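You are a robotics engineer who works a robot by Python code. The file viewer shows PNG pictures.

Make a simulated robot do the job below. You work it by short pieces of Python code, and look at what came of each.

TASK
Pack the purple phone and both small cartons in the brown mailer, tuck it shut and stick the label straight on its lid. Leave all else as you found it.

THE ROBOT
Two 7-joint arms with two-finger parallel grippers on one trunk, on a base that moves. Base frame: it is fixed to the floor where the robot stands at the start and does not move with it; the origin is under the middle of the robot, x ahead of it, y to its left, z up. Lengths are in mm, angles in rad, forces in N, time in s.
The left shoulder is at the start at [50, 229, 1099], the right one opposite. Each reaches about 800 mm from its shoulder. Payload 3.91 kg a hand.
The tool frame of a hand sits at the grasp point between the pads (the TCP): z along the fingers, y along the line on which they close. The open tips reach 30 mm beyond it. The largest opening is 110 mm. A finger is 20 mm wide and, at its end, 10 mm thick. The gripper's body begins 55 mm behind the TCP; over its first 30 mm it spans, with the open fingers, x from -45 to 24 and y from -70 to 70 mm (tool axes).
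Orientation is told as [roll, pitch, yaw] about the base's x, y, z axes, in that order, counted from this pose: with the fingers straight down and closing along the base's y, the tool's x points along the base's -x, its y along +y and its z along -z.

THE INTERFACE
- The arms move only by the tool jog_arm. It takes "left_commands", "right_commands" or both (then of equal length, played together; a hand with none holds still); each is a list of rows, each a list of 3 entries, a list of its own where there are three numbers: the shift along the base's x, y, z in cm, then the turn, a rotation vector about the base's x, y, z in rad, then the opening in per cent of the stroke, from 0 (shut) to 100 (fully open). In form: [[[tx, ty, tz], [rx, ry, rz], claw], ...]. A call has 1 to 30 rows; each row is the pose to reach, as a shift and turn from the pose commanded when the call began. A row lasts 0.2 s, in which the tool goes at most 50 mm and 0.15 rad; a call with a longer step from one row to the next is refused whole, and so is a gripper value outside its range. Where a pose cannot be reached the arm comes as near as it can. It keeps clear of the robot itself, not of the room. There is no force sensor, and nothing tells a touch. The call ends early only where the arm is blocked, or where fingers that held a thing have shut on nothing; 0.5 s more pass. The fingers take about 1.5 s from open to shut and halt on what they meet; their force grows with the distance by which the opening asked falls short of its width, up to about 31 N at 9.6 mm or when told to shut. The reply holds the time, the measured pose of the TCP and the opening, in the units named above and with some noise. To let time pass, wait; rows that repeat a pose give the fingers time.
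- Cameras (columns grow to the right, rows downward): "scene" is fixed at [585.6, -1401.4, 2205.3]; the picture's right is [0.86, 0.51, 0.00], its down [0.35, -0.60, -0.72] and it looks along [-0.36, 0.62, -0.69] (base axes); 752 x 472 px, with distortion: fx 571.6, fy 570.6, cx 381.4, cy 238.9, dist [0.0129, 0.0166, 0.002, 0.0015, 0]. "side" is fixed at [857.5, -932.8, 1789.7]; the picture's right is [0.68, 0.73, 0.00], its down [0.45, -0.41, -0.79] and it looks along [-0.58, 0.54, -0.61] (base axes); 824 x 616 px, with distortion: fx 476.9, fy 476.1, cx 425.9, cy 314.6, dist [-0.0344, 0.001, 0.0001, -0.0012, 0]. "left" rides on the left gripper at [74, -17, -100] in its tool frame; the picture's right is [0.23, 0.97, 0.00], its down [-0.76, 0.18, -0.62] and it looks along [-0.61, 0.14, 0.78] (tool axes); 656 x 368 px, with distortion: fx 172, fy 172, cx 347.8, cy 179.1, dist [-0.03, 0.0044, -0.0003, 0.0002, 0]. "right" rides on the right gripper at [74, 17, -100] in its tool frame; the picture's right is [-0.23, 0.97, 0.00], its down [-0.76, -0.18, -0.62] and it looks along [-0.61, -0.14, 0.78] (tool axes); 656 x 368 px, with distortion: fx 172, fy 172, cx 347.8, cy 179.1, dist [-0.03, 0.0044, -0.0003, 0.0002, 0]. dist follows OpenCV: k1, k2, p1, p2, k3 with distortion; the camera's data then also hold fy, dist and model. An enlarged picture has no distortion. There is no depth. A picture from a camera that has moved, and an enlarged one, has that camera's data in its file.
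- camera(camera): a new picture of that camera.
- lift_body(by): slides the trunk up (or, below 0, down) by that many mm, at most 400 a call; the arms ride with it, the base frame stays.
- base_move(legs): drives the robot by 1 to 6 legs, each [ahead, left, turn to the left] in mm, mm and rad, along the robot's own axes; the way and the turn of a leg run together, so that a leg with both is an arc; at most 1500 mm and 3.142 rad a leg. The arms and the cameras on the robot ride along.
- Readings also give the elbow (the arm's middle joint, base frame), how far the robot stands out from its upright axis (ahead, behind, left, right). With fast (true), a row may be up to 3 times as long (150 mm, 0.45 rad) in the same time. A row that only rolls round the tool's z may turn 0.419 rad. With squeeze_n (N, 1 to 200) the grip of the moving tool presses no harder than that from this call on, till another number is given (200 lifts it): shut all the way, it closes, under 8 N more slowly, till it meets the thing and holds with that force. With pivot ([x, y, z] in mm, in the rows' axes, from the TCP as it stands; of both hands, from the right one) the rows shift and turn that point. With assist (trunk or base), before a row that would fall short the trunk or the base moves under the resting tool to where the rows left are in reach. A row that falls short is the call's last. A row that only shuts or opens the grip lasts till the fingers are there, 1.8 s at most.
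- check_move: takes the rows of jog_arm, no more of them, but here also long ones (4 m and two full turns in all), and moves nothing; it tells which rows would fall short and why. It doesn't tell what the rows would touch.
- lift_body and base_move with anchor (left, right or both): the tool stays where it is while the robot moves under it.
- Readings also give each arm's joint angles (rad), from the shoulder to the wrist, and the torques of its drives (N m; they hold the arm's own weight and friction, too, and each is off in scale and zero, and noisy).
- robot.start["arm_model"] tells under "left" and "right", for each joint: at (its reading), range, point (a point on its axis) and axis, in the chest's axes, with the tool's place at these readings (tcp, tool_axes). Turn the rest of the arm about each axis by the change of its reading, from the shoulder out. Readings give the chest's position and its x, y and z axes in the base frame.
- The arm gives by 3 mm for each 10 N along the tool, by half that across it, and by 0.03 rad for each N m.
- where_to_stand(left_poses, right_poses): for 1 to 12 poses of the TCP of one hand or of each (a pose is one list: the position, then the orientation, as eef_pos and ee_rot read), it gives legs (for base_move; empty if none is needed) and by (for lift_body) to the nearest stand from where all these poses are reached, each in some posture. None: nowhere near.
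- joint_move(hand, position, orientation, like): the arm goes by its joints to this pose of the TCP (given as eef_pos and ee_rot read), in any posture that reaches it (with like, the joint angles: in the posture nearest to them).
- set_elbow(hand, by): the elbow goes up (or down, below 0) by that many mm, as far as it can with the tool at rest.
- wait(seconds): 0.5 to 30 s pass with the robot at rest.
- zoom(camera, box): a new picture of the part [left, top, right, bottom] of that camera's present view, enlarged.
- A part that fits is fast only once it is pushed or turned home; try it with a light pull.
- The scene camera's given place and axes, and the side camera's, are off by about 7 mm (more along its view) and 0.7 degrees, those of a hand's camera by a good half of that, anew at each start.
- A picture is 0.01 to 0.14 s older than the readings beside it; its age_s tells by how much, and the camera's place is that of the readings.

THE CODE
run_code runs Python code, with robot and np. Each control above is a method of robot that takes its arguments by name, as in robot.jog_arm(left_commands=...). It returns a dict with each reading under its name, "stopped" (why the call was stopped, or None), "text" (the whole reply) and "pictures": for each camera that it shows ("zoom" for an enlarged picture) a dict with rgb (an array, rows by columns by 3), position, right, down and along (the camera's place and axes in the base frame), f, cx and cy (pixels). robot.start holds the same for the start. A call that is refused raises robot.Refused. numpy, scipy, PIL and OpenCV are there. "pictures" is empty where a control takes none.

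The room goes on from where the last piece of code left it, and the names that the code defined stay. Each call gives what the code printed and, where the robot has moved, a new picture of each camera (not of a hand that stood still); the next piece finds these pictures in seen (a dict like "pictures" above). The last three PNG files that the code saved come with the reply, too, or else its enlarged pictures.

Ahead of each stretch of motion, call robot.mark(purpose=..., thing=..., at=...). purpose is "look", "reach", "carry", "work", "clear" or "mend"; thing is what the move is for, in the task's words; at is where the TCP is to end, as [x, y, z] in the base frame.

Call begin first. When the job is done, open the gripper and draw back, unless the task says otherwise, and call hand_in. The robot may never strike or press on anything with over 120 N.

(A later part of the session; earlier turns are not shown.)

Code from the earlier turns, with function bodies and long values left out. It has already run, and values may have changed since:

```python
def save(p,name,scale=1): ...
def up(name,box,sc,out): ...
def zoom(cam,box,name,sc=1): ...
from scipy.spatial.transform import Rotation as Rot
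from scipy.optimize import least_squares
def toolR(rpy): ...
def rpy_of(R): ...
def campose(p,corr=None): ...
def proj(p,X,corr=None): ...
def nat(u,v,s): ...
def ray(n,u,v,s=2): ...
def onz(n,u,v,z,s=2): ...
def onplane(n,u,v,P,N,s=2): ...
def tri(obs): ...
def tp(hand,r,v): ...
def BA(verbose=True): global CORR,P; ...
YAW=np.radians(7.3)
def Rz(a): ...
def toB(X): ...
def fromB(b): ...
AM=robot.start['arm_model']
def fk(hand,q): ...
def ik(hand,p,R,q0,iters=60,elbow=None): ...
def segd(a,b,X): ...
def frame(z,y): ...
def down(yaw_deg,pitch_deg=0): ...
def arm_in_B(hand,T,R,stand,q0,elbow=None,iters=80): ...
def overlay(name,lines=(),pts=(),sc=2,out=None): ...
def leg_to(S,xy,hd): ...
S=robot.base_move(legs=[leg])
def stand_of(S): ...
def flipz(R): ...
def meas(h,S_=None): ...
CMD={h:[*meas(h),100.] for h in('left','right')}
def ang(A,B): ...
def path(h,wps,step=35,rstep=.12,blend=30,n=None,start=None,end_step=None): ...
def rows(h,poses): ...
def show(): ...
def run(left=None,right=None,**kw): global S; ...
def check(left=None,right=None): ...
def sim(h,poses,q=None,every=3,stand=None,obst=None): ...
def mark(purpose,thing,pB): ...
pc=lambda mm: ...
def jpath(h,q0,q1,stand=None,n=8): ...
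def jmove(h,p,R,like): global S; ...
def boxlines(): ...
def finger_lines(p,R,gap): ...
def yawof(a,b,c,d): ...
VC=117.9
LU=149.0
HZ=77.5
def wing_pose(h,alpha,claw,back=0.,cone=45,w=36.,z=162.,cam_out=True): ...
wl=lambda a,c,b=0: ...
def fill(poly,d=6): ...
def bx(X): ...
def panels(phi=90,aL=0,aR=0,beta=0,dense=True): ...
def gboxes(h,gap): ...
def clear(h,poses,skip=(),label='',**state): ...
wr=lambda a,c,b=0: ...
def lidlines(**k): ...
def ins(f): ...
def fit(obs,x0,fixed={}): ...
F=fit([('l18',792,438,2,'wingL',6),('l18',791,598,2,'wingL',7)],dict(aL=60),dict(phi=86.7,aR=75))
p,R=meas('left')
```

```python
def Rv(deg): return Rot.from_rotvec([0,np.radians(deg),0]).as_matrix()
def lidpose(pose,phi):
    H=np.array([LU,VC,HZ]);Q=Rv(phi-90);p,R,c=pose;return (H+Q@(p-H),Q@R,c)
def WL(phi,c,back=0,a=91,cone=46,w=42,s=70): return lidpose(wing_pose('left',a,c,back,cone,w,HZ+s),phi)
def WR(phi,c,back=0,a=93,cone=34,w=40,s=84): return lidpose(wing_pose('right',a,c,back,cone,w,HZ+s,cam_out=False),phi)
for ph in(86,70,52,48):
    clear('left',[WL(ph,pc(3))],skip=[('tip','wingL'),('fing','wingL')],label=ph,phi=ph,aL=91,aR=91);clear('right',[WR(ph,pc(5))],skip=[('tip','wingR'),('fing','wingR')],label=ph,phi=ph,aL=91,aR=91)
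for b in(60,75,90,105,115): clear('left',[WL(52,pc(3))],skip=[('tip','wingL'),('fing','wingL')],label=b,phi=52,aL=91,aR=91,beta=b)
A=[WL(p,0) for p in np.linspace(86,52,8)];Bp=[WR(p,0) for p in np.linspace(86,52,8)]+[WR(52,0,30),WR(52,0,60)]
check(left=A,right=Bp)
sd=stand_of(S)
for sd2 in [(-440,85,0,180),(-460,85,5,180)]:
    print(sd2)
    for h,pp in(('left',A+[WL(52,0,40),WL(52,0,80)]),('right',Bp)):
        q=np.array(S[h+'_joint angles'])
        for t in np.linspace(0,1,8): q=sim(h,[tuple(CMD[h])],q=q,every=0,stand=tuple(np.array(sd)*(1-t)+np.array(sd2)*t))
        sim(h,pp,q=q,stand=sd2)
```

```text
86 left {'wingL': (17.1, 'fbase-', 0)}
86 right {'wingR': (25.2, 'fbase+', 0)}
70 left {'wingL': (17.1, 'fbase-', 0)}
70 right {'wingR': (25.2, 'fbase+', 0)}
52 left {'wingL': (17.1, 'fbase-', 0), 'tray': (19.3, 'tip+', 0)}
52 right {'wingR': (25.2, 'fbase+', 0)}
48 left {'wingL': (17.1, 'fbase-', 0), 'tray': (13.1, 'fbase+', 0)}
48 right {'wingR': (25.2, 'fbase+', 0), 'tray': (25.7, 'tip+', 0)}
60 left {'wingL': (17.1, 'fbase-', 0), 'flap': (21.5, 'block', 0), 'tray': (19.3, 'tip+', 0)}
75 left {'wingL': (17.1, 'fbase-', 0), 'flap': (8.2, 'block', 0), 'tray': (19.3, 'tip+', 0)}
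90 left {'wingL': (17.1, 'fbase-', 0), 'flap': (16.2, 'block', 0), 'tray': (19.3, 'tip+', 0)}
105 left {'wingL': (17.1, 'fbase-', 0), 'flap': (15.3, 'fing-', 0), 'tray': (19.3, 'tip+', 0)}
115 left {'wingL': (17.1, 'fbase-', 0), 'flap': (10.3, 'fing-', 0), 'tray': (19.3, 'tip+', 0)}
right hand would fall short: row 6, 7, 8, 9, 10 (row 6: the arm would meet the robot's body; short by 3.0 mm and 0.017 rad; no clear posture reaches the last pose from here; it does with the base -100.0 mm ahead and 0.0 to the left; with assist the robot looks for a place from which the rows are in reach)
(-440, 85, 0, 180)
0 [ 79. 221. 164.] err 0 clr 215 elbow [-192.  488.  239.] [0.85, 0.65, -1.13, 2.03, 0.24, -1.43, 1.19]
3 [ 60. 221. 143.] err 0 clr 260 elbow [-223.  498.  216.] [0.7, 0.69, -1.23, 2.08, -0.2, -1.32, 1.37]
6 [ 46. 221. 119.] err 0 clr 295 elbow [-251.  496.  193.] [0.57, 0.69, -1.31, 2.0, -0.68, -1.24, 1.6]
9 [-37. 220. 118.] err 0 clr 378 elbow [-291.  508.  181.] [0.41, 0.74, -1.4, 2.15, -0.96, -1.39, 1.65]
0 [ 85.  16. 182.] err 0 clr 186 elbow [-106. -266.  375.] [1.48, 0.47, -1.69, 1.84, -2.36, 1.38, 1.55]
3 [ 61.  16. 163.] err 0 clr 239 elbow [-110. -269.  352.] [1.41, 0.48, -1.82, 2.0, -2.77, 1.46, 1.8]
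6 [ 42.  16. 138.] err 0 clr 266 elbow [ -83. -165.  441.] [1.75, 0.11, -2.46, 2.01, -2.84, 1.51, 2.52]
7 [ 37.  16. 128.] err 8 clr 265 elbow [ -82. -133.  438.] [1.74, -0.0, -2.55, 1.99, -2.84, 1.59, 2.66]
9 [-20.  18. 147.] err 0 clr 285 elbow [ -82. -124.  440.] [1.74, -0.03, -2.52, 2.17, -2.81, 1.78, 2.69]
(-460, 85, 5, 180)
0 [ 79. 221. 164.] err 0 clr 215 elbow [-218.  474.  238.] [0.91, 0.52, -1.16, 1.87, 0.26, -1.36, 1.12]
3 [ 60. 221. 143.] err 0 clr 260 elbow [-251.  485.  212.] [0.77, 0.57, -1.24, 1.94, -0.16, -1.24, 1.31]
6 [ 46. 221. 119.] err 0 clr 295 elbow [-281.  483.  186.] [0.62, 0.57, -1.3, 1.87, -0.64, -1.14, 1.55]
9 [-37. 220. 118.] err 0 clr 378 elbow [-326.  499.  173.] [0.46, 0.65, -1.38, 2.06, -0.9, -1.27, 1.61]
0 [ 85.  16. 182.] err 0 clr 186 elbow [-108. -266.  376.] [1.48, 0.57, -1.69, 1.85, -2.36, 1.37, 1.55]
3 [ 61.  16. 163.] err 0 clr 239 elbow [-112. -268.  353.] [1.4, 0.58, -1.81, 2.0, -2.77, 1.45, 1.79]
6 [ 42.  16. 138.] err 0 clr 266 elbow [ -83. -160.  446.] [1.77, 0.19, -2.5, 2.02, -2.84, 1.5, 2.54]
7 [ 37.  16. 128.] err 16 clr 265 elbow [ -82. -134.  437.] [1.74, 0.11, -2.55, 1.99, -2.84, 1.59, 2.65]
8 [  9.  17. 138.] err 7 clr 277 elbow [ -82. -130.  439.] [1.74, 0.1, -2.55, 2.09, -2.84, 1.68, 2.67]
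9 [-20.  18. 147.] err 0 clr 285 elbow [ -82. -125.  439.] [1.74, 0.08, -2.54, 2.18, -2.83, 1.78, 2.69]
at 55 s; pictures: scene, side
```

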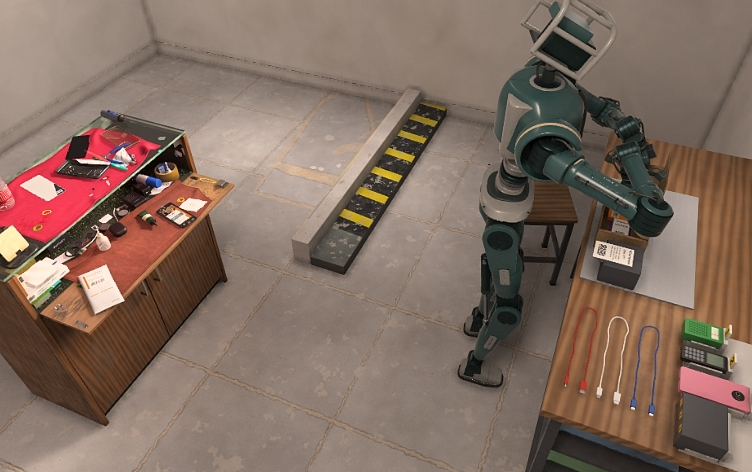

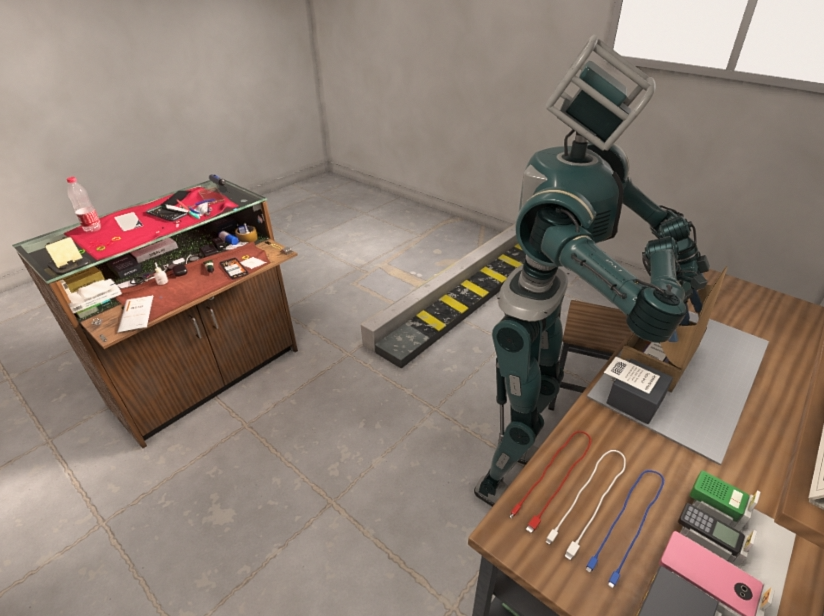

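```python
WR=lambda phi,c,back=0,a=93,cone=31,w=40,s=84: lidpose(wing_pose('right',a,c,back,cone,w,HZ+s,cam_out=False),phi)
Bp=[WR(p,0) for p in np.linspace(86,53,8)]+[WR(53,0,30),WR(53,0,60)]
Bp2=path('right',[([-60,20,250],down(-150,30),0),([40,110,290],down(-90),0),([50,110,115],down(-90),0)],start=Bp[-1])
Rl=frame([1,0,0],[0,0,-1]);print(Rl[:,0])
A2=[WL(52,0,40),WL(52,0,80)];A2+=path('left',[([-60,-88,80],Rl,0),([-15,-88,76],Rl,0),([-15,-88,110],Rl,0),([0,118,100],Rl,0)],start=A2[-1])
for sd2 in [(-460,70,0,0),(-460,70,0,-50),(-480,40,0,-20)]:
    print(sd2)
    for h,pp in(('left',A+A2),('right',Bp+Bp2)):
        q=np.array(S[h+'_joint angles'])
        mid=np.array([*sd2[:3],sd[3]])
        for t in np.linspace(0,1,8): q=sim(h,[pp[0]],q=q,every=0,stand=tuple(np.array(sd)*(1-t)+mid*t))
        for t in np.linspace(0,1,8): q=sim(h,[pp[0]],q=q,every=0,stand=tuple(mid*(1-t)+np.array(sd2)*t))
        sim(h,pp,q=q,stand=sd2,every=4)
```

```text
[ 0. -1.  0.]
(-460, 70, 0, 0)
0 [ 79. 221. 164.] err 0 clr 215 elbow [-161.  473.  155.] [1.26, 0.65, -0.99, 2.02, 0.67, -1.67, 1.06]
4 [ 55. 221. 136.] err 0 clr 272 elbow [-196.  499.  120.] [1.09, 0.76, -1.12, 2.25, 0.18, -1.52, 1.24]
8 [  3. 221. 114.] err 0 clr 338 elbow [-229.  512.   87.] [0.9, 0.82, -1.27, 2.42, -0.34, -1.52, 1.39]
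9 [-37. 220. 118.] err 33 clr 362 elbow [-235.  514.   81.] [0.87, 0.82, -1.3, 2.49, -0.39, -1.63, 1.37]
10 [-37. 209. 117.] err 22 clr 364 elbow [-228.  501.   72.] [0.86, 0.77, -1.3, 2.49, -0.42, -1.66, 1.4]
12 [-41. 162. 111.] err 0 clr 364 elbow [-211.  448.   36.] [0.8, 0.56, -1.32, 2.45, -0.53, -1.72, 1.54]
16 [-48.  69.  99.] err 0 clr 365 elbow [-211.  345.  -12.] [0.69, 0.21, -1.34, 2.22, -0.76, -1.72, 1.89]
20 [-55. -25.  88.] err 0 clr 390 elbow [-235.  252.  -30.] [0.59, -0.09, -1.36, 1.91, -0.94, -1.64, 2.35]
24 [-20. -88.  80.] err 0 clr 363 elbow [-240.  195.  -16.] [0.6, -0.28, -1.3, 1.58, -1.0, -1.5, 2.76]
28 [ -8.  15. 105.] err 0 clr 347 elbow [-233.  280.  -32.] [0.59, -0.0, -1.19, 1.96, -0.89, -1.5, 2.61]
32 [  0. 118. 100.] err 0 clr 352 elbow [-252.  381.  -32.] [0.53, 0.32, -1.08, 2.21, -0.77, -1.41, 2.63]
0 [ 86.  16. 183.] err 0 clr 179 elbow [-123. -257.  287.] [1.79, 0.39, -1.47, 1.65, -1.95, 1.57, 1.3]
4 [ 55.  16. 157.] err 0 clr 246 elbow [-128. -278.  273.] [1.75, 0.46, -1.6, 2.0, -2.34, 1.56, 1.62]
8 [ 11.  17. 143.] err 0 clr 294 elbow [-123. -272.  260.] [1.71, 0.44, -1.73, 2.23, -2.68, 1.73, 1.84]
12 [-31.  19. 186.] err 0 clr 333 elbow [-141. -299.  290.] [1.81, 0.53, -1.51, 2.31, -2.26, 1.64, 1.6]
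16 [-54.  20. 238.] err 0 clr 325 elbow [-158. -315.  315.] [1.9, 0.59, -1.3, 2.11, -1.64, 1.55, 1.1]
20 [-29.  48. 262.] err 0 clr 278 elbow [-138. -269.  326.] [1.91, 0.42, -1.27, 1.73, -1.41, 1.65, 0.52]
24 [ 11.  84. 278.] err 0 clr 235 elbow [-124. -186.  341.] [1.95, 0.15, -1.3, 1.24, -1.35, 1.83, -0.09]
28 [ 42. 110. 251.] err 0 clr 187 elbow [-123. -117.  334.] [1.93, -0.07, -1.38, 0.87, -1.39, 1.92, -0.56]
32 [ 49. 110. 125.] err 0 clr 103 elbow [-103. -145.  268.] [1.71, 0.02, -1.47, 1.1, -1.49, 1.72, -0.47]
33 [ 50. 110. 115.] err 0 clr 100 elbow [-102. -146.  263.] [1.7, 0.02, -1.48, 1.11, -1.5, 1.71, -0.47]
(-460, 70, 0, -50)
0 [ 79. 221. 164.] err 0 clr 215 elbow [-150.  463.  131.] [1.37, 0.61, -0.94, 1.97, 0.76, -1.75, 1.02]
4 [ 55. 221. 136.] err 0 clr 272 elbow [-181.  494.   95.] [1.2, 0.73, -1.06, 2.25, 0.32, -1.59, 1.19]
8 [  3. 221. 114.] err 0 clr 335 elbow [-210.  510.   62.] [1.04, 0.8, -1.2, 2.46, -0.15, -1.59, 1.32]
9 [-37. 220. 118.] err 66 clr 344 elbow [-211.  509.   59.] [1.02, 0.8, -1.22, 2.49, -0.19, -1.73, 1.31]
10 [-37. 209. 117.] err 55 clr 346 elbow [-202.  495.   50.] [1.01, 0.74, -1.23, 2.49, -0.22, -1.76, 1.35]
11 [-39. 185. 114.] err 32 clr 346 elbow [-188.  466.   34.] [0.99, 0.63, -1.24, 2.49, -0.29, -1.8, 1.42]
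12 [-41. 162. 111.] err 5 clr 345 elbow [-178.  438.   19.] [0.96, 0.52, -1.26, 2.49, -0.36, -1.84, 1.49]
16 [-48.  69.  99.] err 0 clr 340 elbow [-174.  331.  -27.] [0.85, 0.17, -1.31, 2.28, -0.62, -1.85, 1.84]
20 [-55. -25.  88.] err 0 clr 373 elbow [-200.  239.  -49.] [0.74, -0.13, -1.35, 1.97, -0.83, -1.77, 2.28]
24 [-20. -88.  80.] err 0 clr 358 elbow [-213.  187.  -41.] [0.73, -0.31, -1.29, 1.64, -0.89, -1.6, 2.68]
28 [ -8.  15. 105.] err 0 clr 346 elbow [-201.  269.  -56.] [0.72, -0.04, -1.17, 2.01, -0.78, -1.6, 2.53]
32 [  0. 118. 100.] err 0 clr 345 elbow [-220.  369.  -63.] [0.65, 0.28, -1.04, 2.27, -0.65, -1.52, 2.52]
0 [ 86.  16. 183.] err 0 clr 179 elbow [-127. -250.  261.] [1.86, 0.36, -1.42, 1.58, -1.88, 1.63, 1.23]
4 [ 55.  16. 157.] err 0 clr 246 elbow [-133. -277.  249.] [1.84, 0.45, -1.53, 1.96, -2.23, 1.58, 1.54]
8 [ 11.  17. 143.] err 0 clr 297 elbow [-130. -275.  241.] [1.82, 0.45, -1.64, 2.22, -2.53, 1.73, 1.78]
12 [-31.  19. 186.] err 0 clr 334 elbow [-149. -299.  267.] [1.91, 0.53, -1.42, 2.25, -2.11, 1.65, 1.53]
16 [-54.  20. 238.] err 0 clr 325 elbow [-161. -306.  286.] [1.97, 0.55, -1.22, 2.0, -1.55, 1.63, 1.03]
20 [-29.  48. 262.] err 0 clr 277 elbow [-142. -254.  297.] [1.98, 0.37, -1.21, 1.6, -1.37, 1.75, 0.48]
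24 [ 11.  84. 278.] err 0 clr 233 elbow [-134. -166.  314.] [2.03, 0.08, -1.25, 1.07, -1.34, 1.93, -0.15]
27 [ 39. 109. 279.] err 2 clr 213 elbow [-163.  -72.  339.] [2.17, -0.22, -1.61, 0.5, -1.12, 1.99, -0.77]
28 [ 42. 110. 251.] err 0 clr 187 elbow [-151.  -92.  331.] [2.12, -0.15, -1.62, 0.65, -1.12, 1.92, -0.7]
32 [ 49. 110. 125.] err 0 clr 103 elbow [-120. -136.  282.] [1.94, -0.01, -1.69, 1.03, -1.19, 1.66, -0.54]
33 [ 50. 110. 115.] err 0 clr 100 elbow [-118. -138.  277.] [1.92, -0.01, -1.7, 1.04, -1.2, 1.64, -0.53]
(-480, 40, 0, -20)
0 [ 79. 221. 164.] err 0 clr 215 elbow [-189.  459.  152.] [1.32, 0.71, -0.98, 1.95, 0.75, -1.6, 0.98]
4 [ 55. 221. 136.] err 0 clr 272 elbow [-227.  488.  116.] [1.13, 0.84, -1.07, 2.21, 0.29, -1.42, 1.19]
8 [  3. 221. 114.] err 0 clr 338 elbow [-264.  505.   86.] [0.92, 0.92, -1.16, 2.4, -0.22, -1.4, 1.38]
9 [-37. 220. 118.] err 29 clr 366 elbow [-274.  510.   85.] [0.89, 0.95, -1.18, 2.49, -0.25, -1.51, 1.37]
10 [-37. 209. 117.] err 23 clr 370 elbow [-265.  499.   75.] [0.88, 0.89, -1.18, 2.49, -0.28, -1.54, 1.4]
11 [-39. 185. 114.] err 7 clr 376 elbow [-250.  475.   55.] [0.85, 0.78, -1.19, 2.49, -0.34, -1.59, 1.47]
12 [-41. 162. 111.] err 0 clr 376 elbow [-239.  449.   36.] [0.83, 0.68, -1.2, 2.47, -0.4, -1.63, 1.54]
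16 [-48.  69.  99.] err 0 clr 374 elbow [-226.  342.  -20.] [0.72, 0.3, -1.25, 2.28, -0.65, -1.67, 1.87]
20 [-55. -25.  88.] err 0 clr 392 elbow [-244.  245.  -45.] [0.63, -0.02, -1.28, 2.0, -0.87, -1.62, 2.3]
24 [-20. -88.  80.] err 0 clr 363 elbow [-249.  186.  -36.] [0.63, -0.21, -1.23, 1.68, -0.94, -1.48, 2.69]
28 [ -8.  15. 105.] err 0 clr 347 elbow [-245.  270.  -47.] [0.61, 0.06, -1.1, 2.02, -0.81, -1.46, 2.55]
32 [  0. 118. 100.] err 0 clr 354 elbow [-270.  369.  -44.] [0.54, 0.38, -0.96, 2.24, -0.65, -1.35, 2.58]
0 [ 86.  16. 183.] err 0 clr 179 elbow [-134. -250.  276.] [1.81, 0.26, -1.45, 1.48, -1.94, 1.58, 1.24]
4 [ 55.  16. 157.] err 0 clr 246 elbow [-138. -276.  263.] [1.78, 0.35, -1.58, 1.85, -2.31, 1.55, 1.57]
8 [ 11.  17. 143.] err 0 clr 300 elbow [-136. -274.  254.] [1.75, 0.34, -1.7, 2.1, -2.61, 1.7, 1.81]
12 [-31.  19. 186.] err 0 clr 335 elbow [-151. -300.  282.] [1.84, 0.43, -1.49, 2.17, -2.22, 1.62, 1.56]
16 [-54.  20. 238.] err 0 clr 325 elbow [-164. -312.  304.] [1.92, 0.47, -1.28, 1.96, -1.66, 1.58, 1.06]
20 [-29.  48. 262.] err 0 clr 278 elbow [-150. -261.  315.] [1.93, 0.3, -1.26, 1.56, -1.44, 1.68, 0.47]
24 [ 11.  84. 278.] err 0 clr 237 elbow [-149. -169.  332.] [1.98, -0.0, -1.29, 0.98, -1.39, 1.86, -0.19]
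27 [ 39. 109. 279.] err 78 clr 217 elbow [-188.  -55.  344.] [2.09, -0.38, -1.46, 0.05, -1.41, 1.99, -1.01]
28 [ 42. 110. 251.] err 111 clr 191 elbow [-181.  -55.  331.] [2.05, -0.38, -1.54, 0.05, -1.45, 1.99, -1.22]
29 [ 44. 110. 217.] err 213 clr 143 elbow [-171.  -55.  309.] [1.96, -0.38, -1.6, 0.05, -1.53, 1.99, -1.51]
30 [ 46. 110. 183.] err 284 clr 93 elbow [-162.  -55.  285.] [1.88, -0.38, -1.62, 0.05, -1.58, 1.94, -1.72]
31 [ 48. 110. 149.] err 342 clr 50 elbow [-156.  -55.  263.] [1.79, -0.38, -1.63, 0.05, -1.62, 1.87, -1.89]
32 [ 49. 110. 125.] err 376 clr 31 elbow [-154.  -55.  252.] [1.75, -0.38, -1.61, 0.05, -1.63, 1.81, -2.0]
33 [ 50. 110. 115.] err 389 clr 28 elbow [-154.  -55.  250.] [1.74, -0.38, -1.6, 0.05, -1.64, 1.78, -2.05]
at 55 s; pictures: none, as the robot has not moved
```

```python
def margin(h,poses,q,stand):
    rg=np.array(AM[h]['range']);m=np.ones(7)*9;e=0
    for p,R,c in poses:
        q,err,pts=arm_in_B(h,p,R,stand,q);m=np.minimum(m,np.minimum(q-rg[:,0],rg[:,1]-q));e=max(e,err)
    return m.round(2).tolist(),round(e)
for sd2 in [(-450,90,5,80),(-450,90,5,50),(-460,100,10,50),(-460,70,11.4,50),(-470,83,11.4,30),(-470,83,11.4,70)]:
    print(sd2)
    for h,pp in(('left',A+A2),('right',Bp+Bp2)):
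        q=np.array(S[h+'_joint angles']);mid=np.array([*sd2[:3],sd[3]])
        for t in np.linspace(0,1,8): q=sim(h,[pp[0]],q=q,every=0,stand=tuple(np.array(sd)*(1-t)+mid*t))
        for t in np.linspace(0,1,8): q=sim(h,[pp[0]],q=q,every=0,stand=tuple(mid*(1-t)+np.array(sd2)*t))
        print('  ',h,margin(h,pp[:10],q,sd2),margin(h,pp,q,sd2))
```

```text
(-450, 90, 5, 80)
   left ([1.84, 0.92, 1.11, 0.17, 2.21, 0.45, 1.5], 0) ([1.56, 0.03, 1.11, 0.17, 1.69, 0.45, 0.02], 0)
   right ([1.19, 0.86, 0.43, 0.1, 0.02, 0.19, 0.81], 0) ([0.81, 0.62, 0.43, 0.03, 0.02, 0.19, 0.81], 0)
(-450, 90, 5, 50)
   left ([1.79, 0.9, 1.13, 0.11, 2.3, 0.39, 1.55], 0) ([1.6, 0.02, 1.12, 0.11, 1.74, 0.39, 0.1], 1)
   right ([1.24, 0.94, 0.63, 0.08, 0.02, 0.13, 1.0], 0) ([0.99, 0.6, 0.63, 0.03, 0.02, 0.13, 1.0], 0)
(-460, 100, 10, 50)
   left ([1.76, 0.75, 1.13, 0.22, 2.34, 0.44, 1.58], 0) ([1.62, 0.02, 1.03, 0.22, 1.79, 0.44, 0.02], 78)
   right ([1.21, 1.07, 0.55, 0.02, 0.02, 0.14, 0.95], 2) ([0.87, 0.74, 0.55, 0.02, 0.02, 0.14, 0.95], 31)
(-460, 70, 11.4, 50)
   left ([1.75, 0.81, 1.19, 0.19, 2.31, 0.5, 1.59], 0) ([1.55, 0.02, 1.14, 0.19, 1.72, 0.5, 0.09], 12)
   right ([1.24, 0.99, 0.66, 0.07, 0.02, 0.05, 0.99], 0) ([1.04, 0.68, 0.66, 0.02, 0.02, 0.05, 0.99], 4)
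(-470, 83, 11.4, 30)
   left ([1.71, 0.75, 1.19, 0.21, 2.29, 0.47, 1.62], 0) ([1.61, 0.02, 1.04, 0.21, 1.79, 0.47, 0.02], 49)
   right ([1.2, 1.08, 0.75, 0.05, 0.03, 0.09, 1.09], 0) ([1.04, 0.69, 0.75, 0.02, 0.03, 0.07, 1.09], 1)
(-470, 83, 11.4, 70)
   left ([1.78, 0.76, 1.16, 0.28, 2.31, 0.53, 1.56], 0) ([1.55, 0.02, 1.08, 0.28, 1.71, 0.53, 0.02], 56)
   right ([1.2, 1.0, 0.46, 0.08, 0.02, 0.16, 0.86], 0) ([0.83, 0.73, 0.46, 0.02, 0.02, 0.16, 0.86], 6)
at 55 s; pictures: none, as the robot has not moved
```

```python
PH=86.5
A=[wl(100,pc(14))]+path('left',[WL(PH,pc(14))],start=wl(100,pc(14)),n=4)
Bp=[wr(100,pc(14))]+path('right',[WR(PH,pc(14))],start=wr(100,pc(14)),n=4)
mark('work','wings of the mailer lid',A[-1][0])
run(left=A,right=Bp)
zoom('left',[170,0,560,230],'l19',1)
leg=leg_to(S,fromB([-465,75,0])[:2],YAW);print(leg)
mark('work','lid of the mailer',A[-1][0])
S=robot.base_move(legs=[leg],anchor='both');show();print(S['text'].split('\n')[-1]);print(stand_of(S))
zoom('right',[170,0,560,230],'r18',2);overlay('r18',lines=boxlines()+lidlines(phi=PH,aL=90,aR=90)[1:3])
zoom('left',[170,0,560,230],'l18',2);overlay('l18',lines=boxlines()+lidlines(phi=PH,aL=90,aR=90)[1:3])
```

```text
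["left joints allow a turn about the tool's z of: [5.585, -2.618]", "right joints allow a turn about the tool's z of: [1.222, -5.585]"]
left [ 78.3 220.9 164.3] err [-1.7 -0.4  0. ] [ 0.2  0.3 -0.3] gap 14.3 q [0.838, 0.571, -1.361, 2.349, 0.124, -1.649, 1.295] elbow [-122.8  507.   223. ]
right [ 88.1  17.1 185.6] err [1.1 0.9 2. ] [ 0.1 -0.1  0.1] gap 14.8 q [1.468, 0.696, -1.742, 2.45, -2.351, 1.74, 2.0] elbow [  78.2 -263.9  374. ]
t 59.2 chest z 1279.9 stopped: None
[-168.81045667944323, 8.041414937800575, -0.19659096460441394]
left [ 78.8 223.6 164.9] err [-1.2  2.2  0.6] [0.1 0.3 0.3] gap 14.3 q [0.949, 0.674, -1.196, 1.943, 0.321, -1.356, 1.201] elbow [-206.1  485.4  261.1]
right [ 89.1  18.9 185.5] err [2.1 2.7 1.9] [-0.2  0.  -0. ] gap 14.8 q [1.501, 0.407, -1.672, 1.684, -2.253, 1.344, 1.452] elbow [-121.8 -258.7  378.3]
t 63.2 chest z 1278.7 stopped: None
chest axes: [[0.9911, 0.1333, 0.0], [-0.1333, 0.9911, -0.0002], [0.0, 0.0002, 1.0]]
(np.float64(-462.4608895090512), np.float64(74.66763471877974), np.float64(0.36014326972045535), 178.9000000000001)
at 63 s; pictures: scene, right, left, side, l19.png, r18.png, l18.png
```

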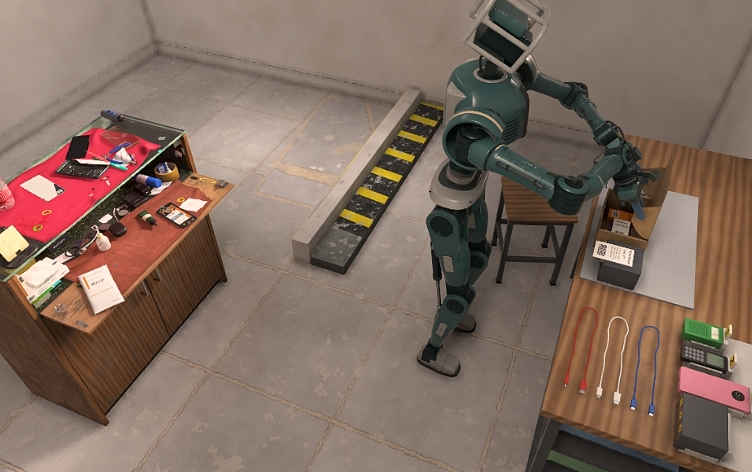

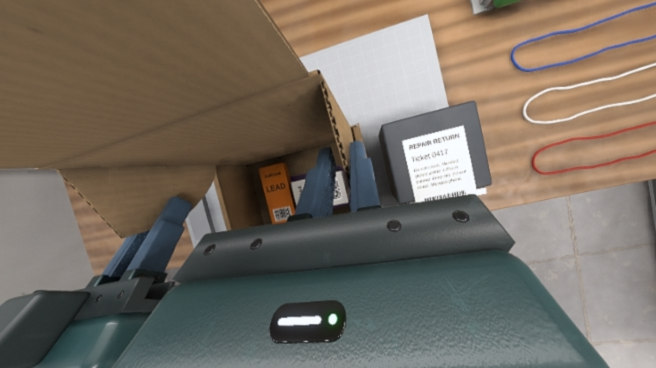

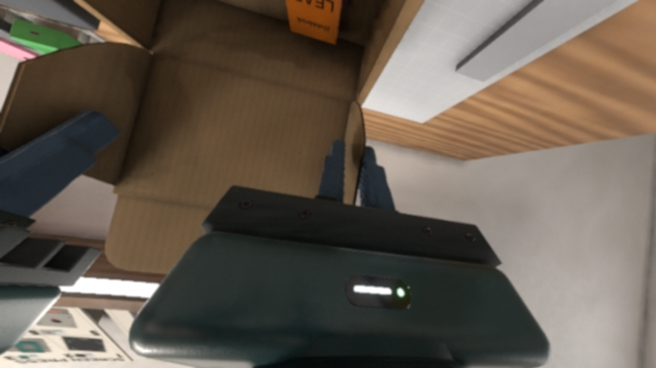

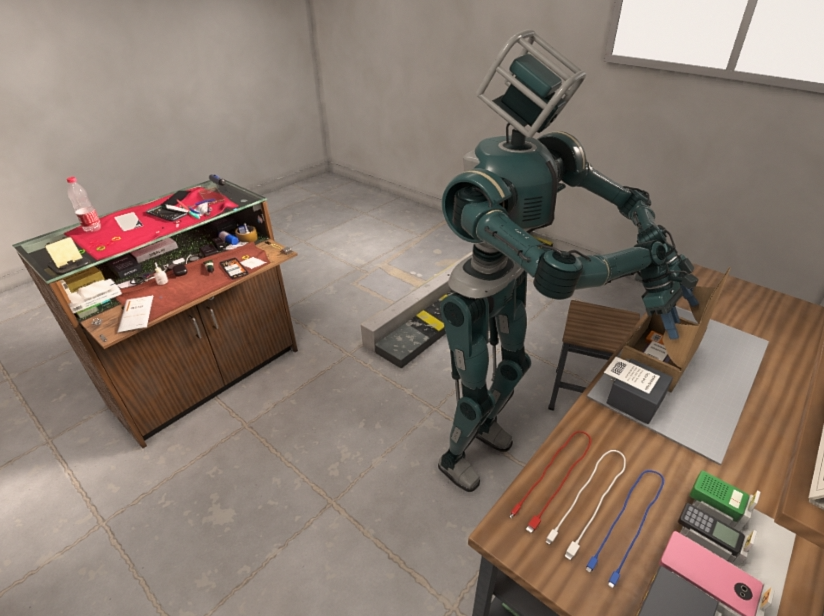

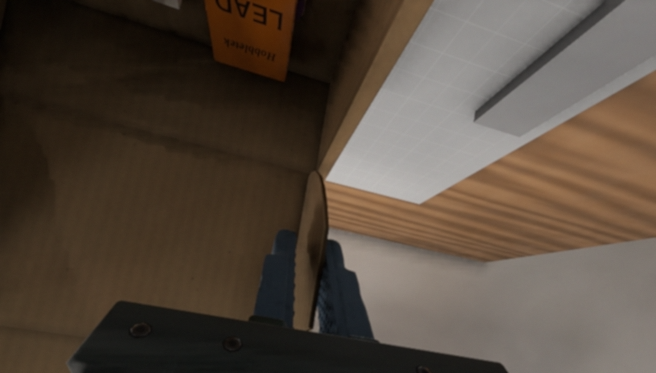

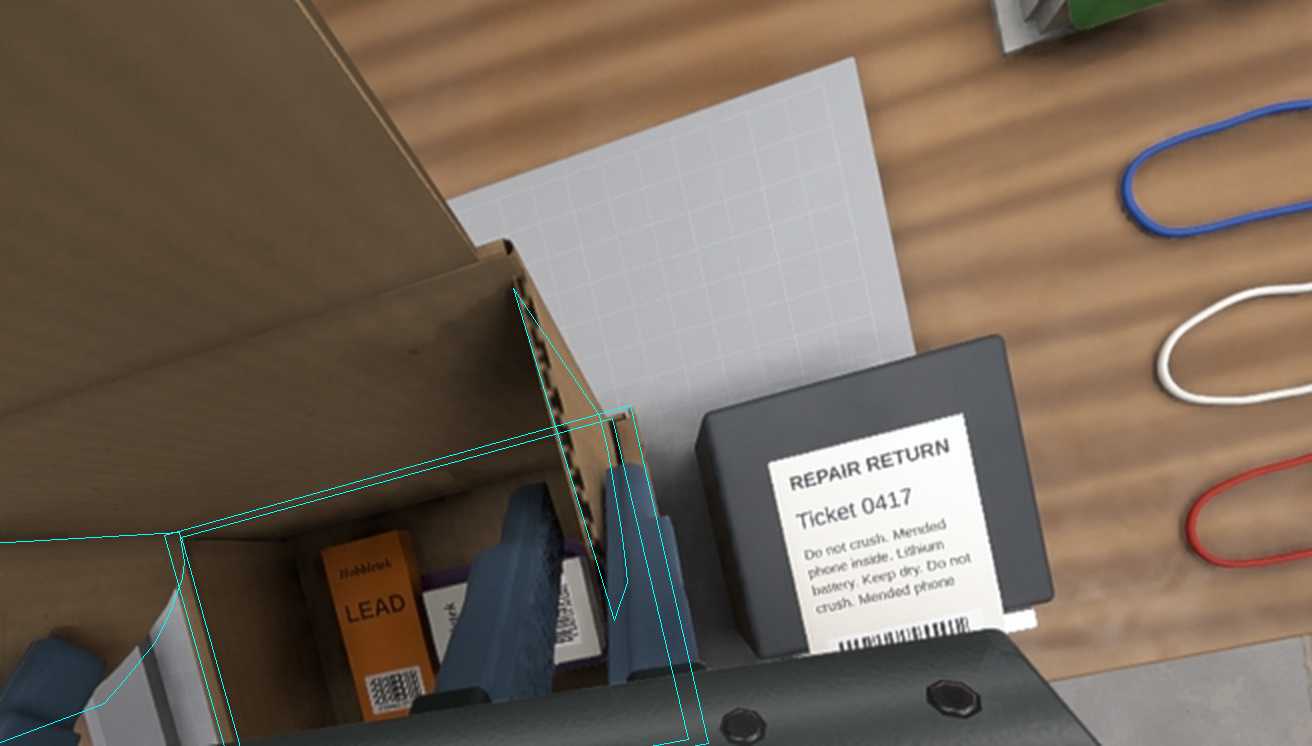

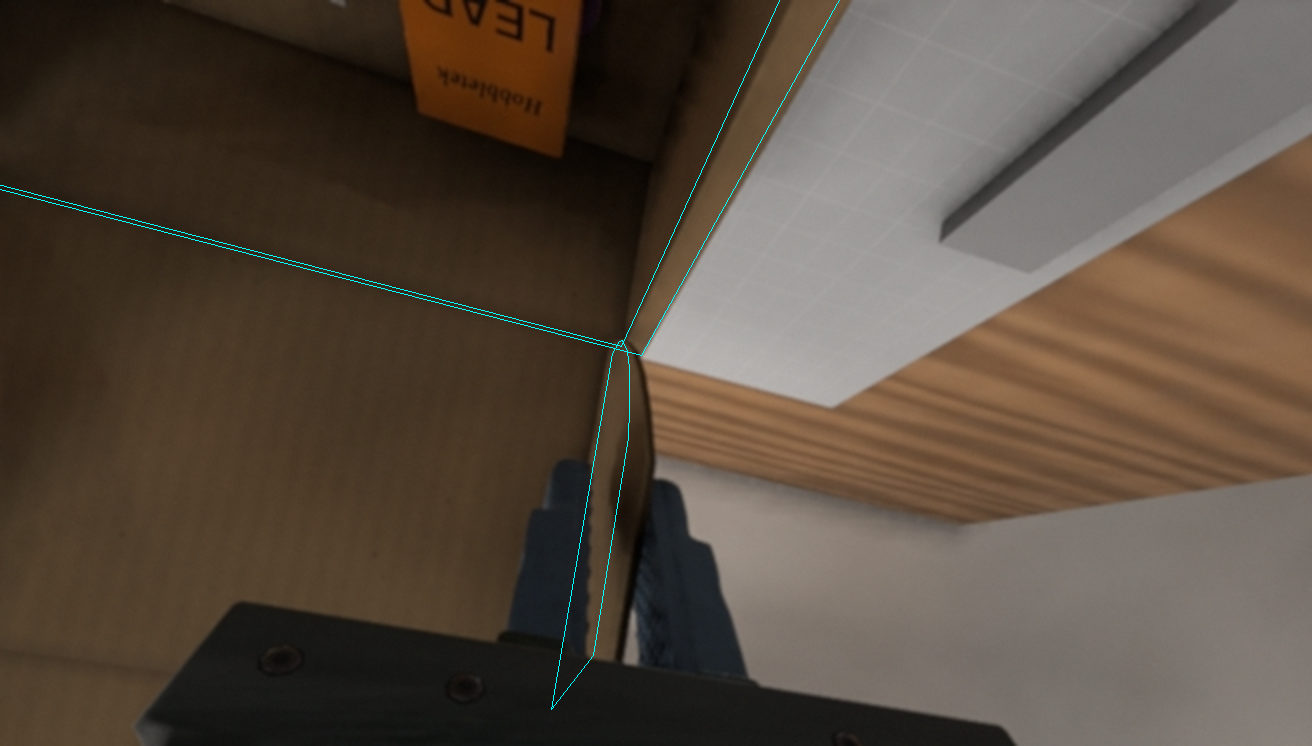

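```python
for h in('left','right'): CMD[h][:2]=meas(h)
A=[WL(p,0) for p in np.linspace(86,52,8)];Bp=[WR(p,0) for p in np.linspace(86,52,8)]+[WR(52,0,30),WR(52,0,60)]
txt=robot.check_move(left_commands=rows('left',A+[A[-1]]*2),right_commands=rows('right',Bp))['text'];print(txt)
sim('right',Bp)
if 'every row' not in txt:
    mark('work','lid of the mailer',CMD['left'][0])
    S=robot.lift_body(by=-125,anchor='both');show()
    for h in('left','right'): CMD[h][:2]=meas(h)
    check(left=A+[WL(52,0,30),WL(52,0,70)],right=Bp);sim('right',Bp);sim('left',A+[WL(52,0,30),WL(52,0,70)])
```

```text
every row is in reach
0 [ 86.  16. 183.] err 0 clr 179 elbow [-120. -260.  378.] [1.5, 0.42, -1.68, 1.71, -2.27, 1.34, 1.47]
3 [ 62.  16. 164.] err 0 clr 232 elbow [-125. -268.  358.] [1.43, 0.44, -1.79, 1.89, -2.66, 1.39, 1.74]
6 [ 43.  16. 139.] err 0 clr 271 elbow [-105. -202.  422.] [1.68, 0.21, -2.32, 1.94, -2.84, 1.43, 2.34]
9 [-18.  18. 151.] err 0 clr 305 elbow [-104. -153.  445.] [1.76, 0.04, -2.45, 2.12, -2.8, 1.66, 2.58]
at 63 s; pictures: scene, side
```

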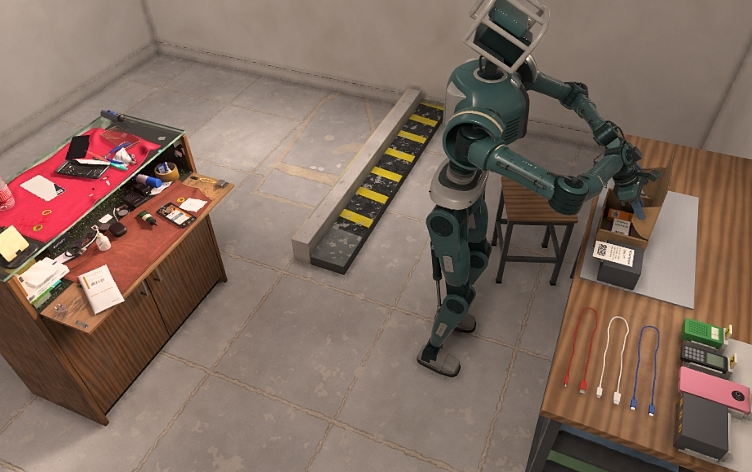

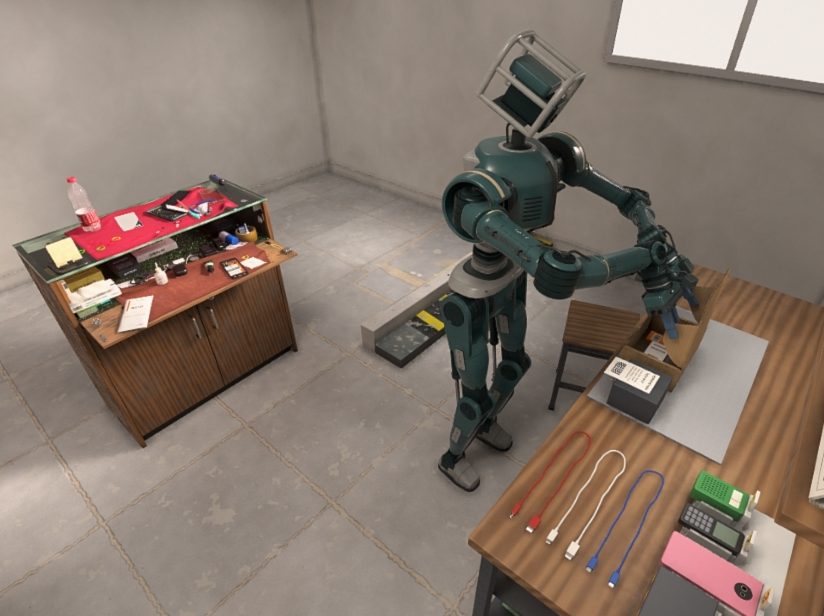

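```python
WR=lambda phi,c,back=0,a=95.5,cone=31,w=40,s=84: lidpose(wing_pose('right',a,c,back,cone,w,HZ+s,cam_out=False),phi)
GR=pc(11)
phs=[85,82,78,74,71,69.5]
A=[WL(PH,pc(14)),WL(PH,0)]+[WL(p,0) for p in phs];Bp=[WR(PH,pc(14)),WR(PH,pc(14))]+[WR(p,pc(14),a=96.5) for p in phs]
mark('work','lid of the mailer',A[-1][0])
run(left=A,right=Bp)
def look(**k):
    zoom('right',[170,0,560,230],'r18',2);overlay('r18',lines=boxlines()+lidlines(**k)[1:3])
    zoom('left',[60,0,480,230],'l18',2);overlay('l18',lines=lidlines(**k)[1:3])
    zoom('side',[610,270,750,400],'s10',2);overlay('s10',lines=lidlines(**k),sc=2)
look(phi=69.5,aL=91,aR=91)
```

```text
["left joints allow a turn about the tool's z of: [5.411, -2.618]", "right joints allow a turn about the tool's z of: [1.396, -5.411]"]
left [ 59.1 221.2 141.6] err [ 1.4 -0.2  1.3] [0.1 0.2 0. ] gap 2.5 q [0.766, 0.709, -1.272, 2.007, -0.201, -1.246, 1.415] elbow [-240.   494.3  224.7]
right [ 60.7  19.  161.2] err [ 1.7 -0.5  0.2] [0.1 0.2 0.1] gap 14.8 q [1.414, 0.419, -1.792, 1.883, -2.705, 1.442, 1.808] elbow [-124.6 -261.   350.8]
t 65.8 chest z 1278.7 stopped: None
at 66 s; pictures: scene, right, left, side, r18.png, l18.png, s10.png
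```

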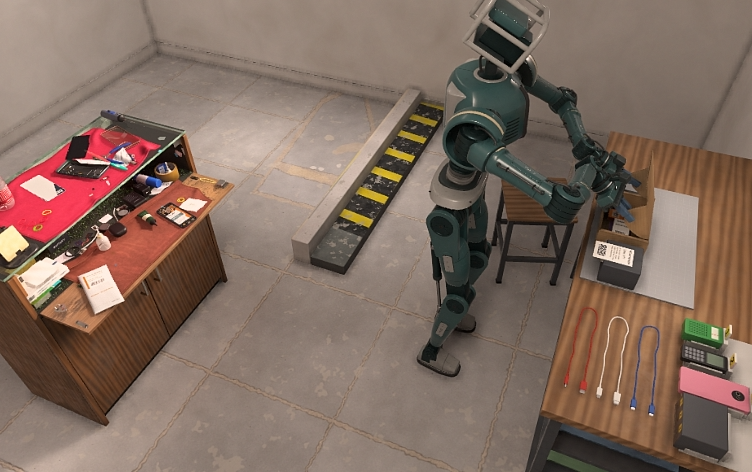

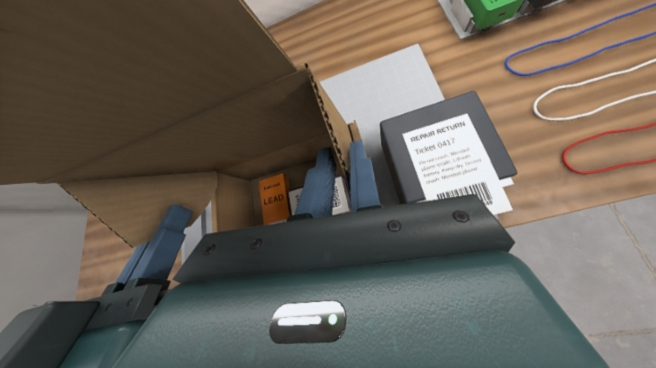

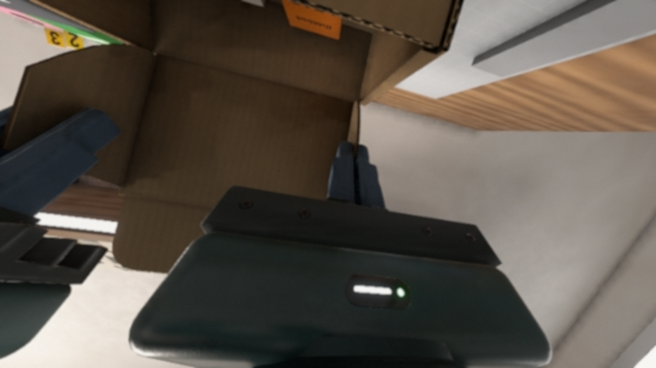

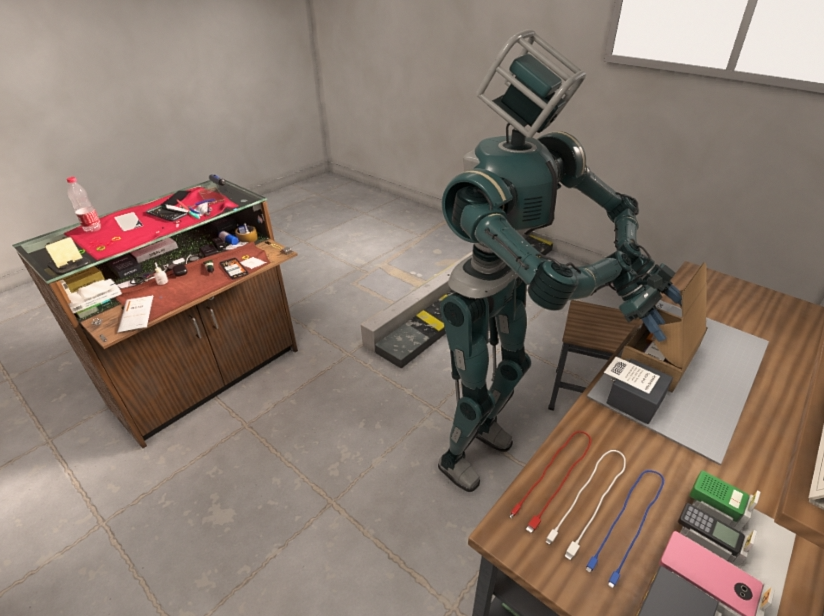

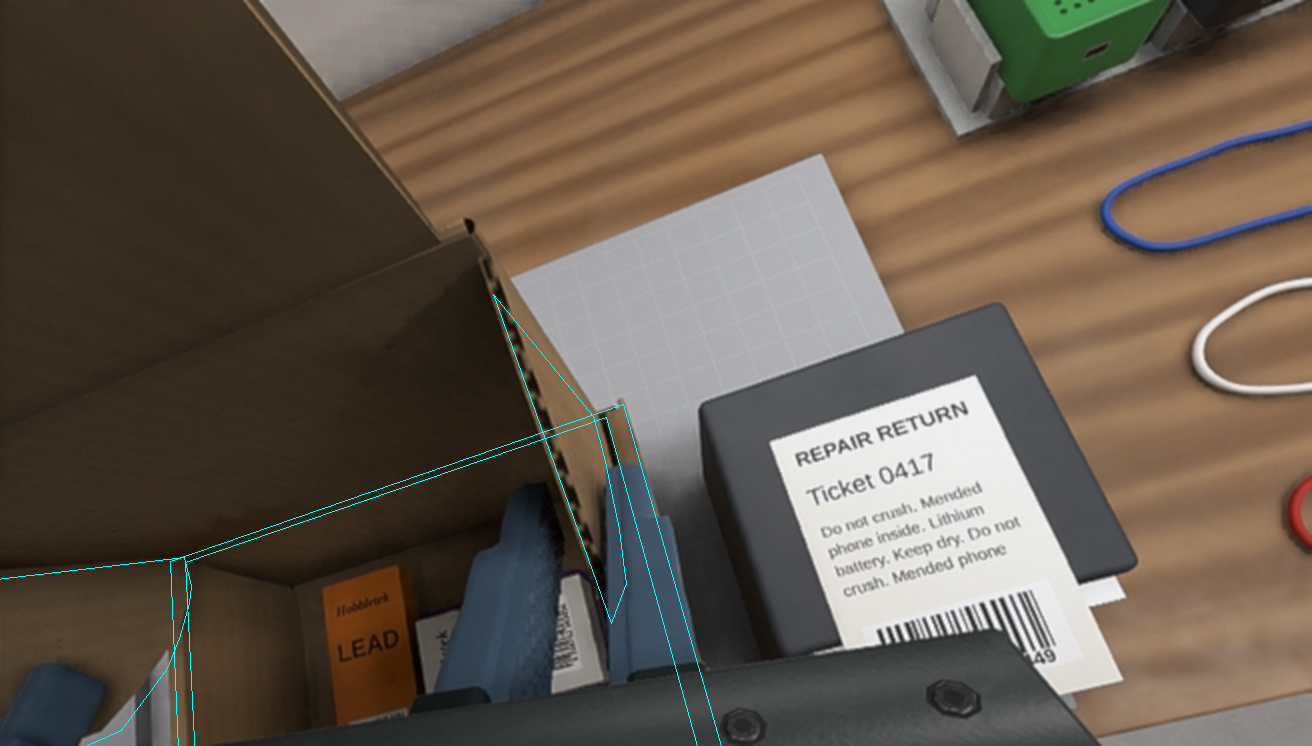

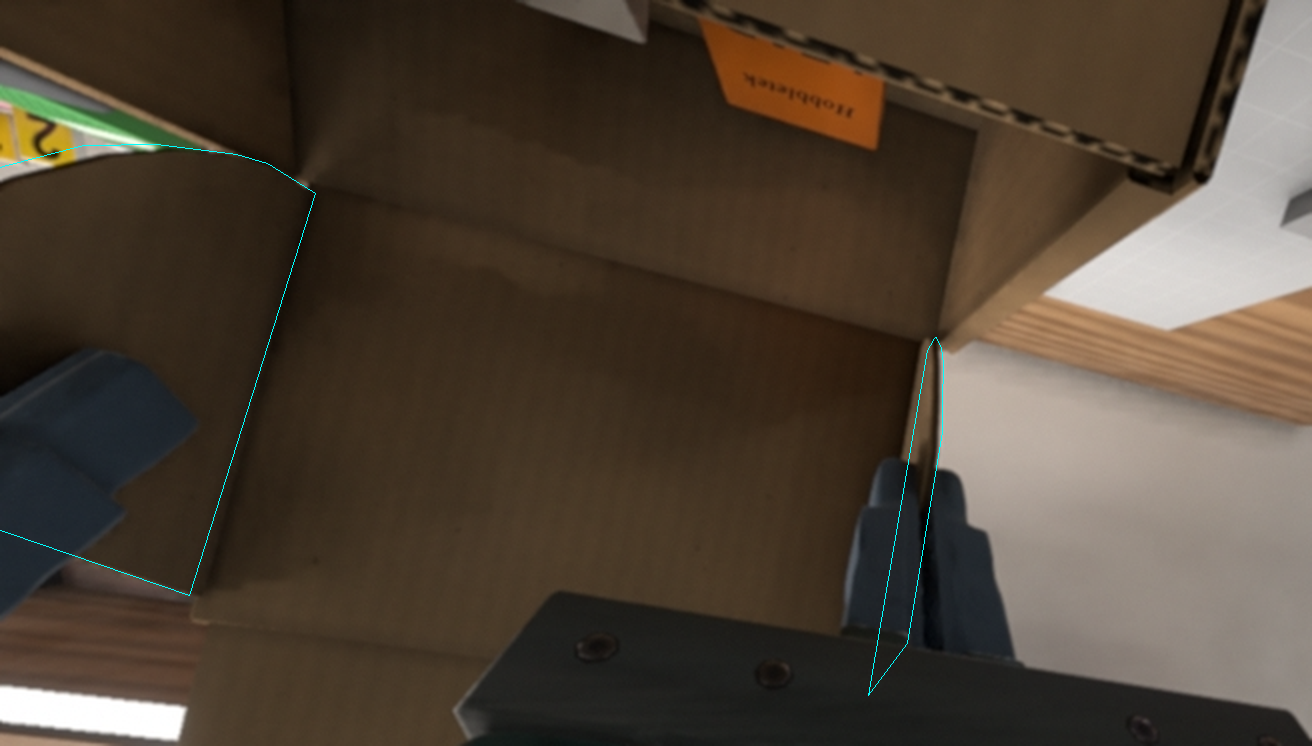

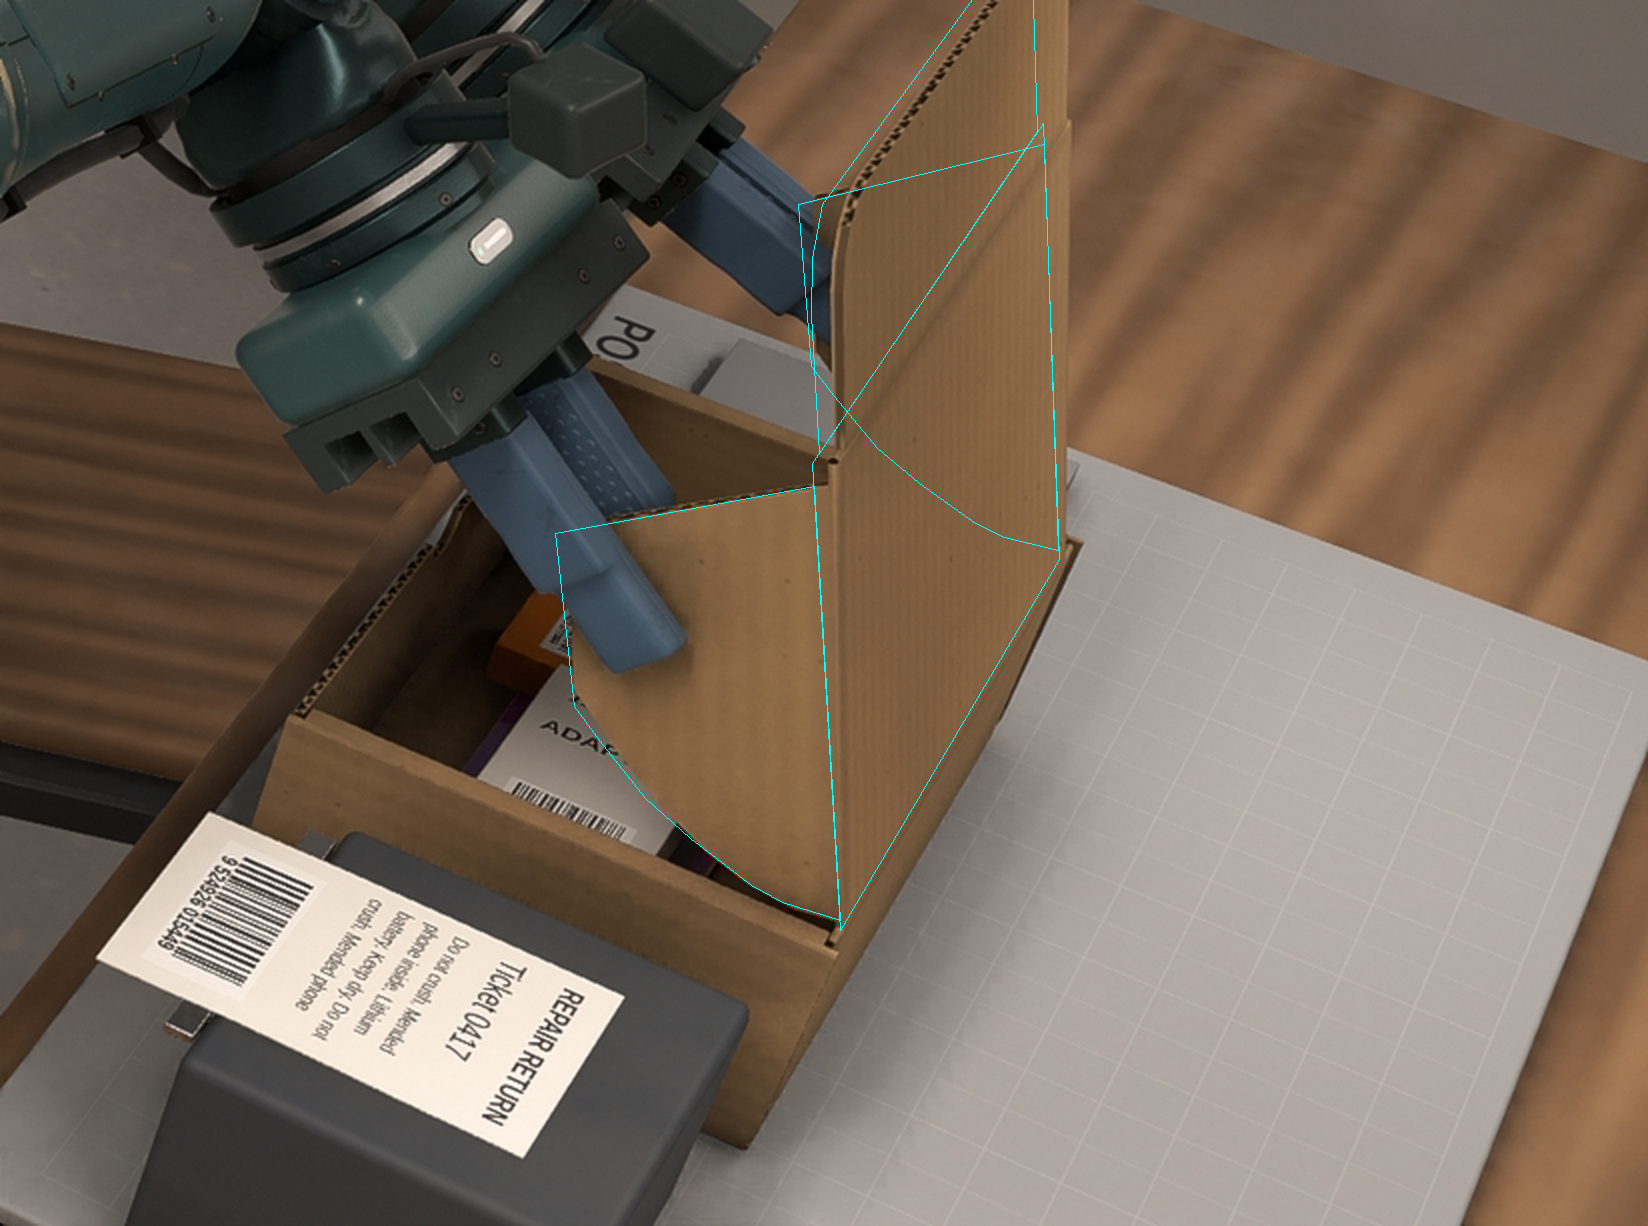

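```python
phs=[68,65,62,59,56,53,51,49.5,49]
A=[WL(p,0) for p in phs];Bp=[WR(p,pc(14),a=96.5,cone=31-(69.5-p)*.1) for p in phs]
check(left=A,right=Bp)
mark('work','lid of the mailer',A[-1][0])
run(left=A,right=Bp)
look(phi=50.5,aL=91,aR=91)
```

```text
every row is in reach
["left joints allow a turn about the tool's z of: [5.411, -1.92]", "right joints allow a turn about the tool's z of: [0.349, -5.585]"]
left [ 43.8 219.8 106.9] err [ 2.4 -1.6  2.5] [ 0.  -0.2  0. ] gap 2.5 q [0.597, 0.668, -1.384, 1.836, -0.88, -1.194, 1.796] elbow [-271.3  483.1  193.1]
right [ 35.9  18.5 125. ] err [ 0.2 -1.  -0.2] [-0.   0.1  0.2] gap 14.8 q [1.672, 0.075, -2.447, 1.894, -2.864, 1.531, 2.557] elbow [ -98.1 -161.   419.7]
t 67.8 chest z 1280.7 stopped: None
at 68 s; pictures: scene, right, left, side, r18.png, l18.png, s10.png
```

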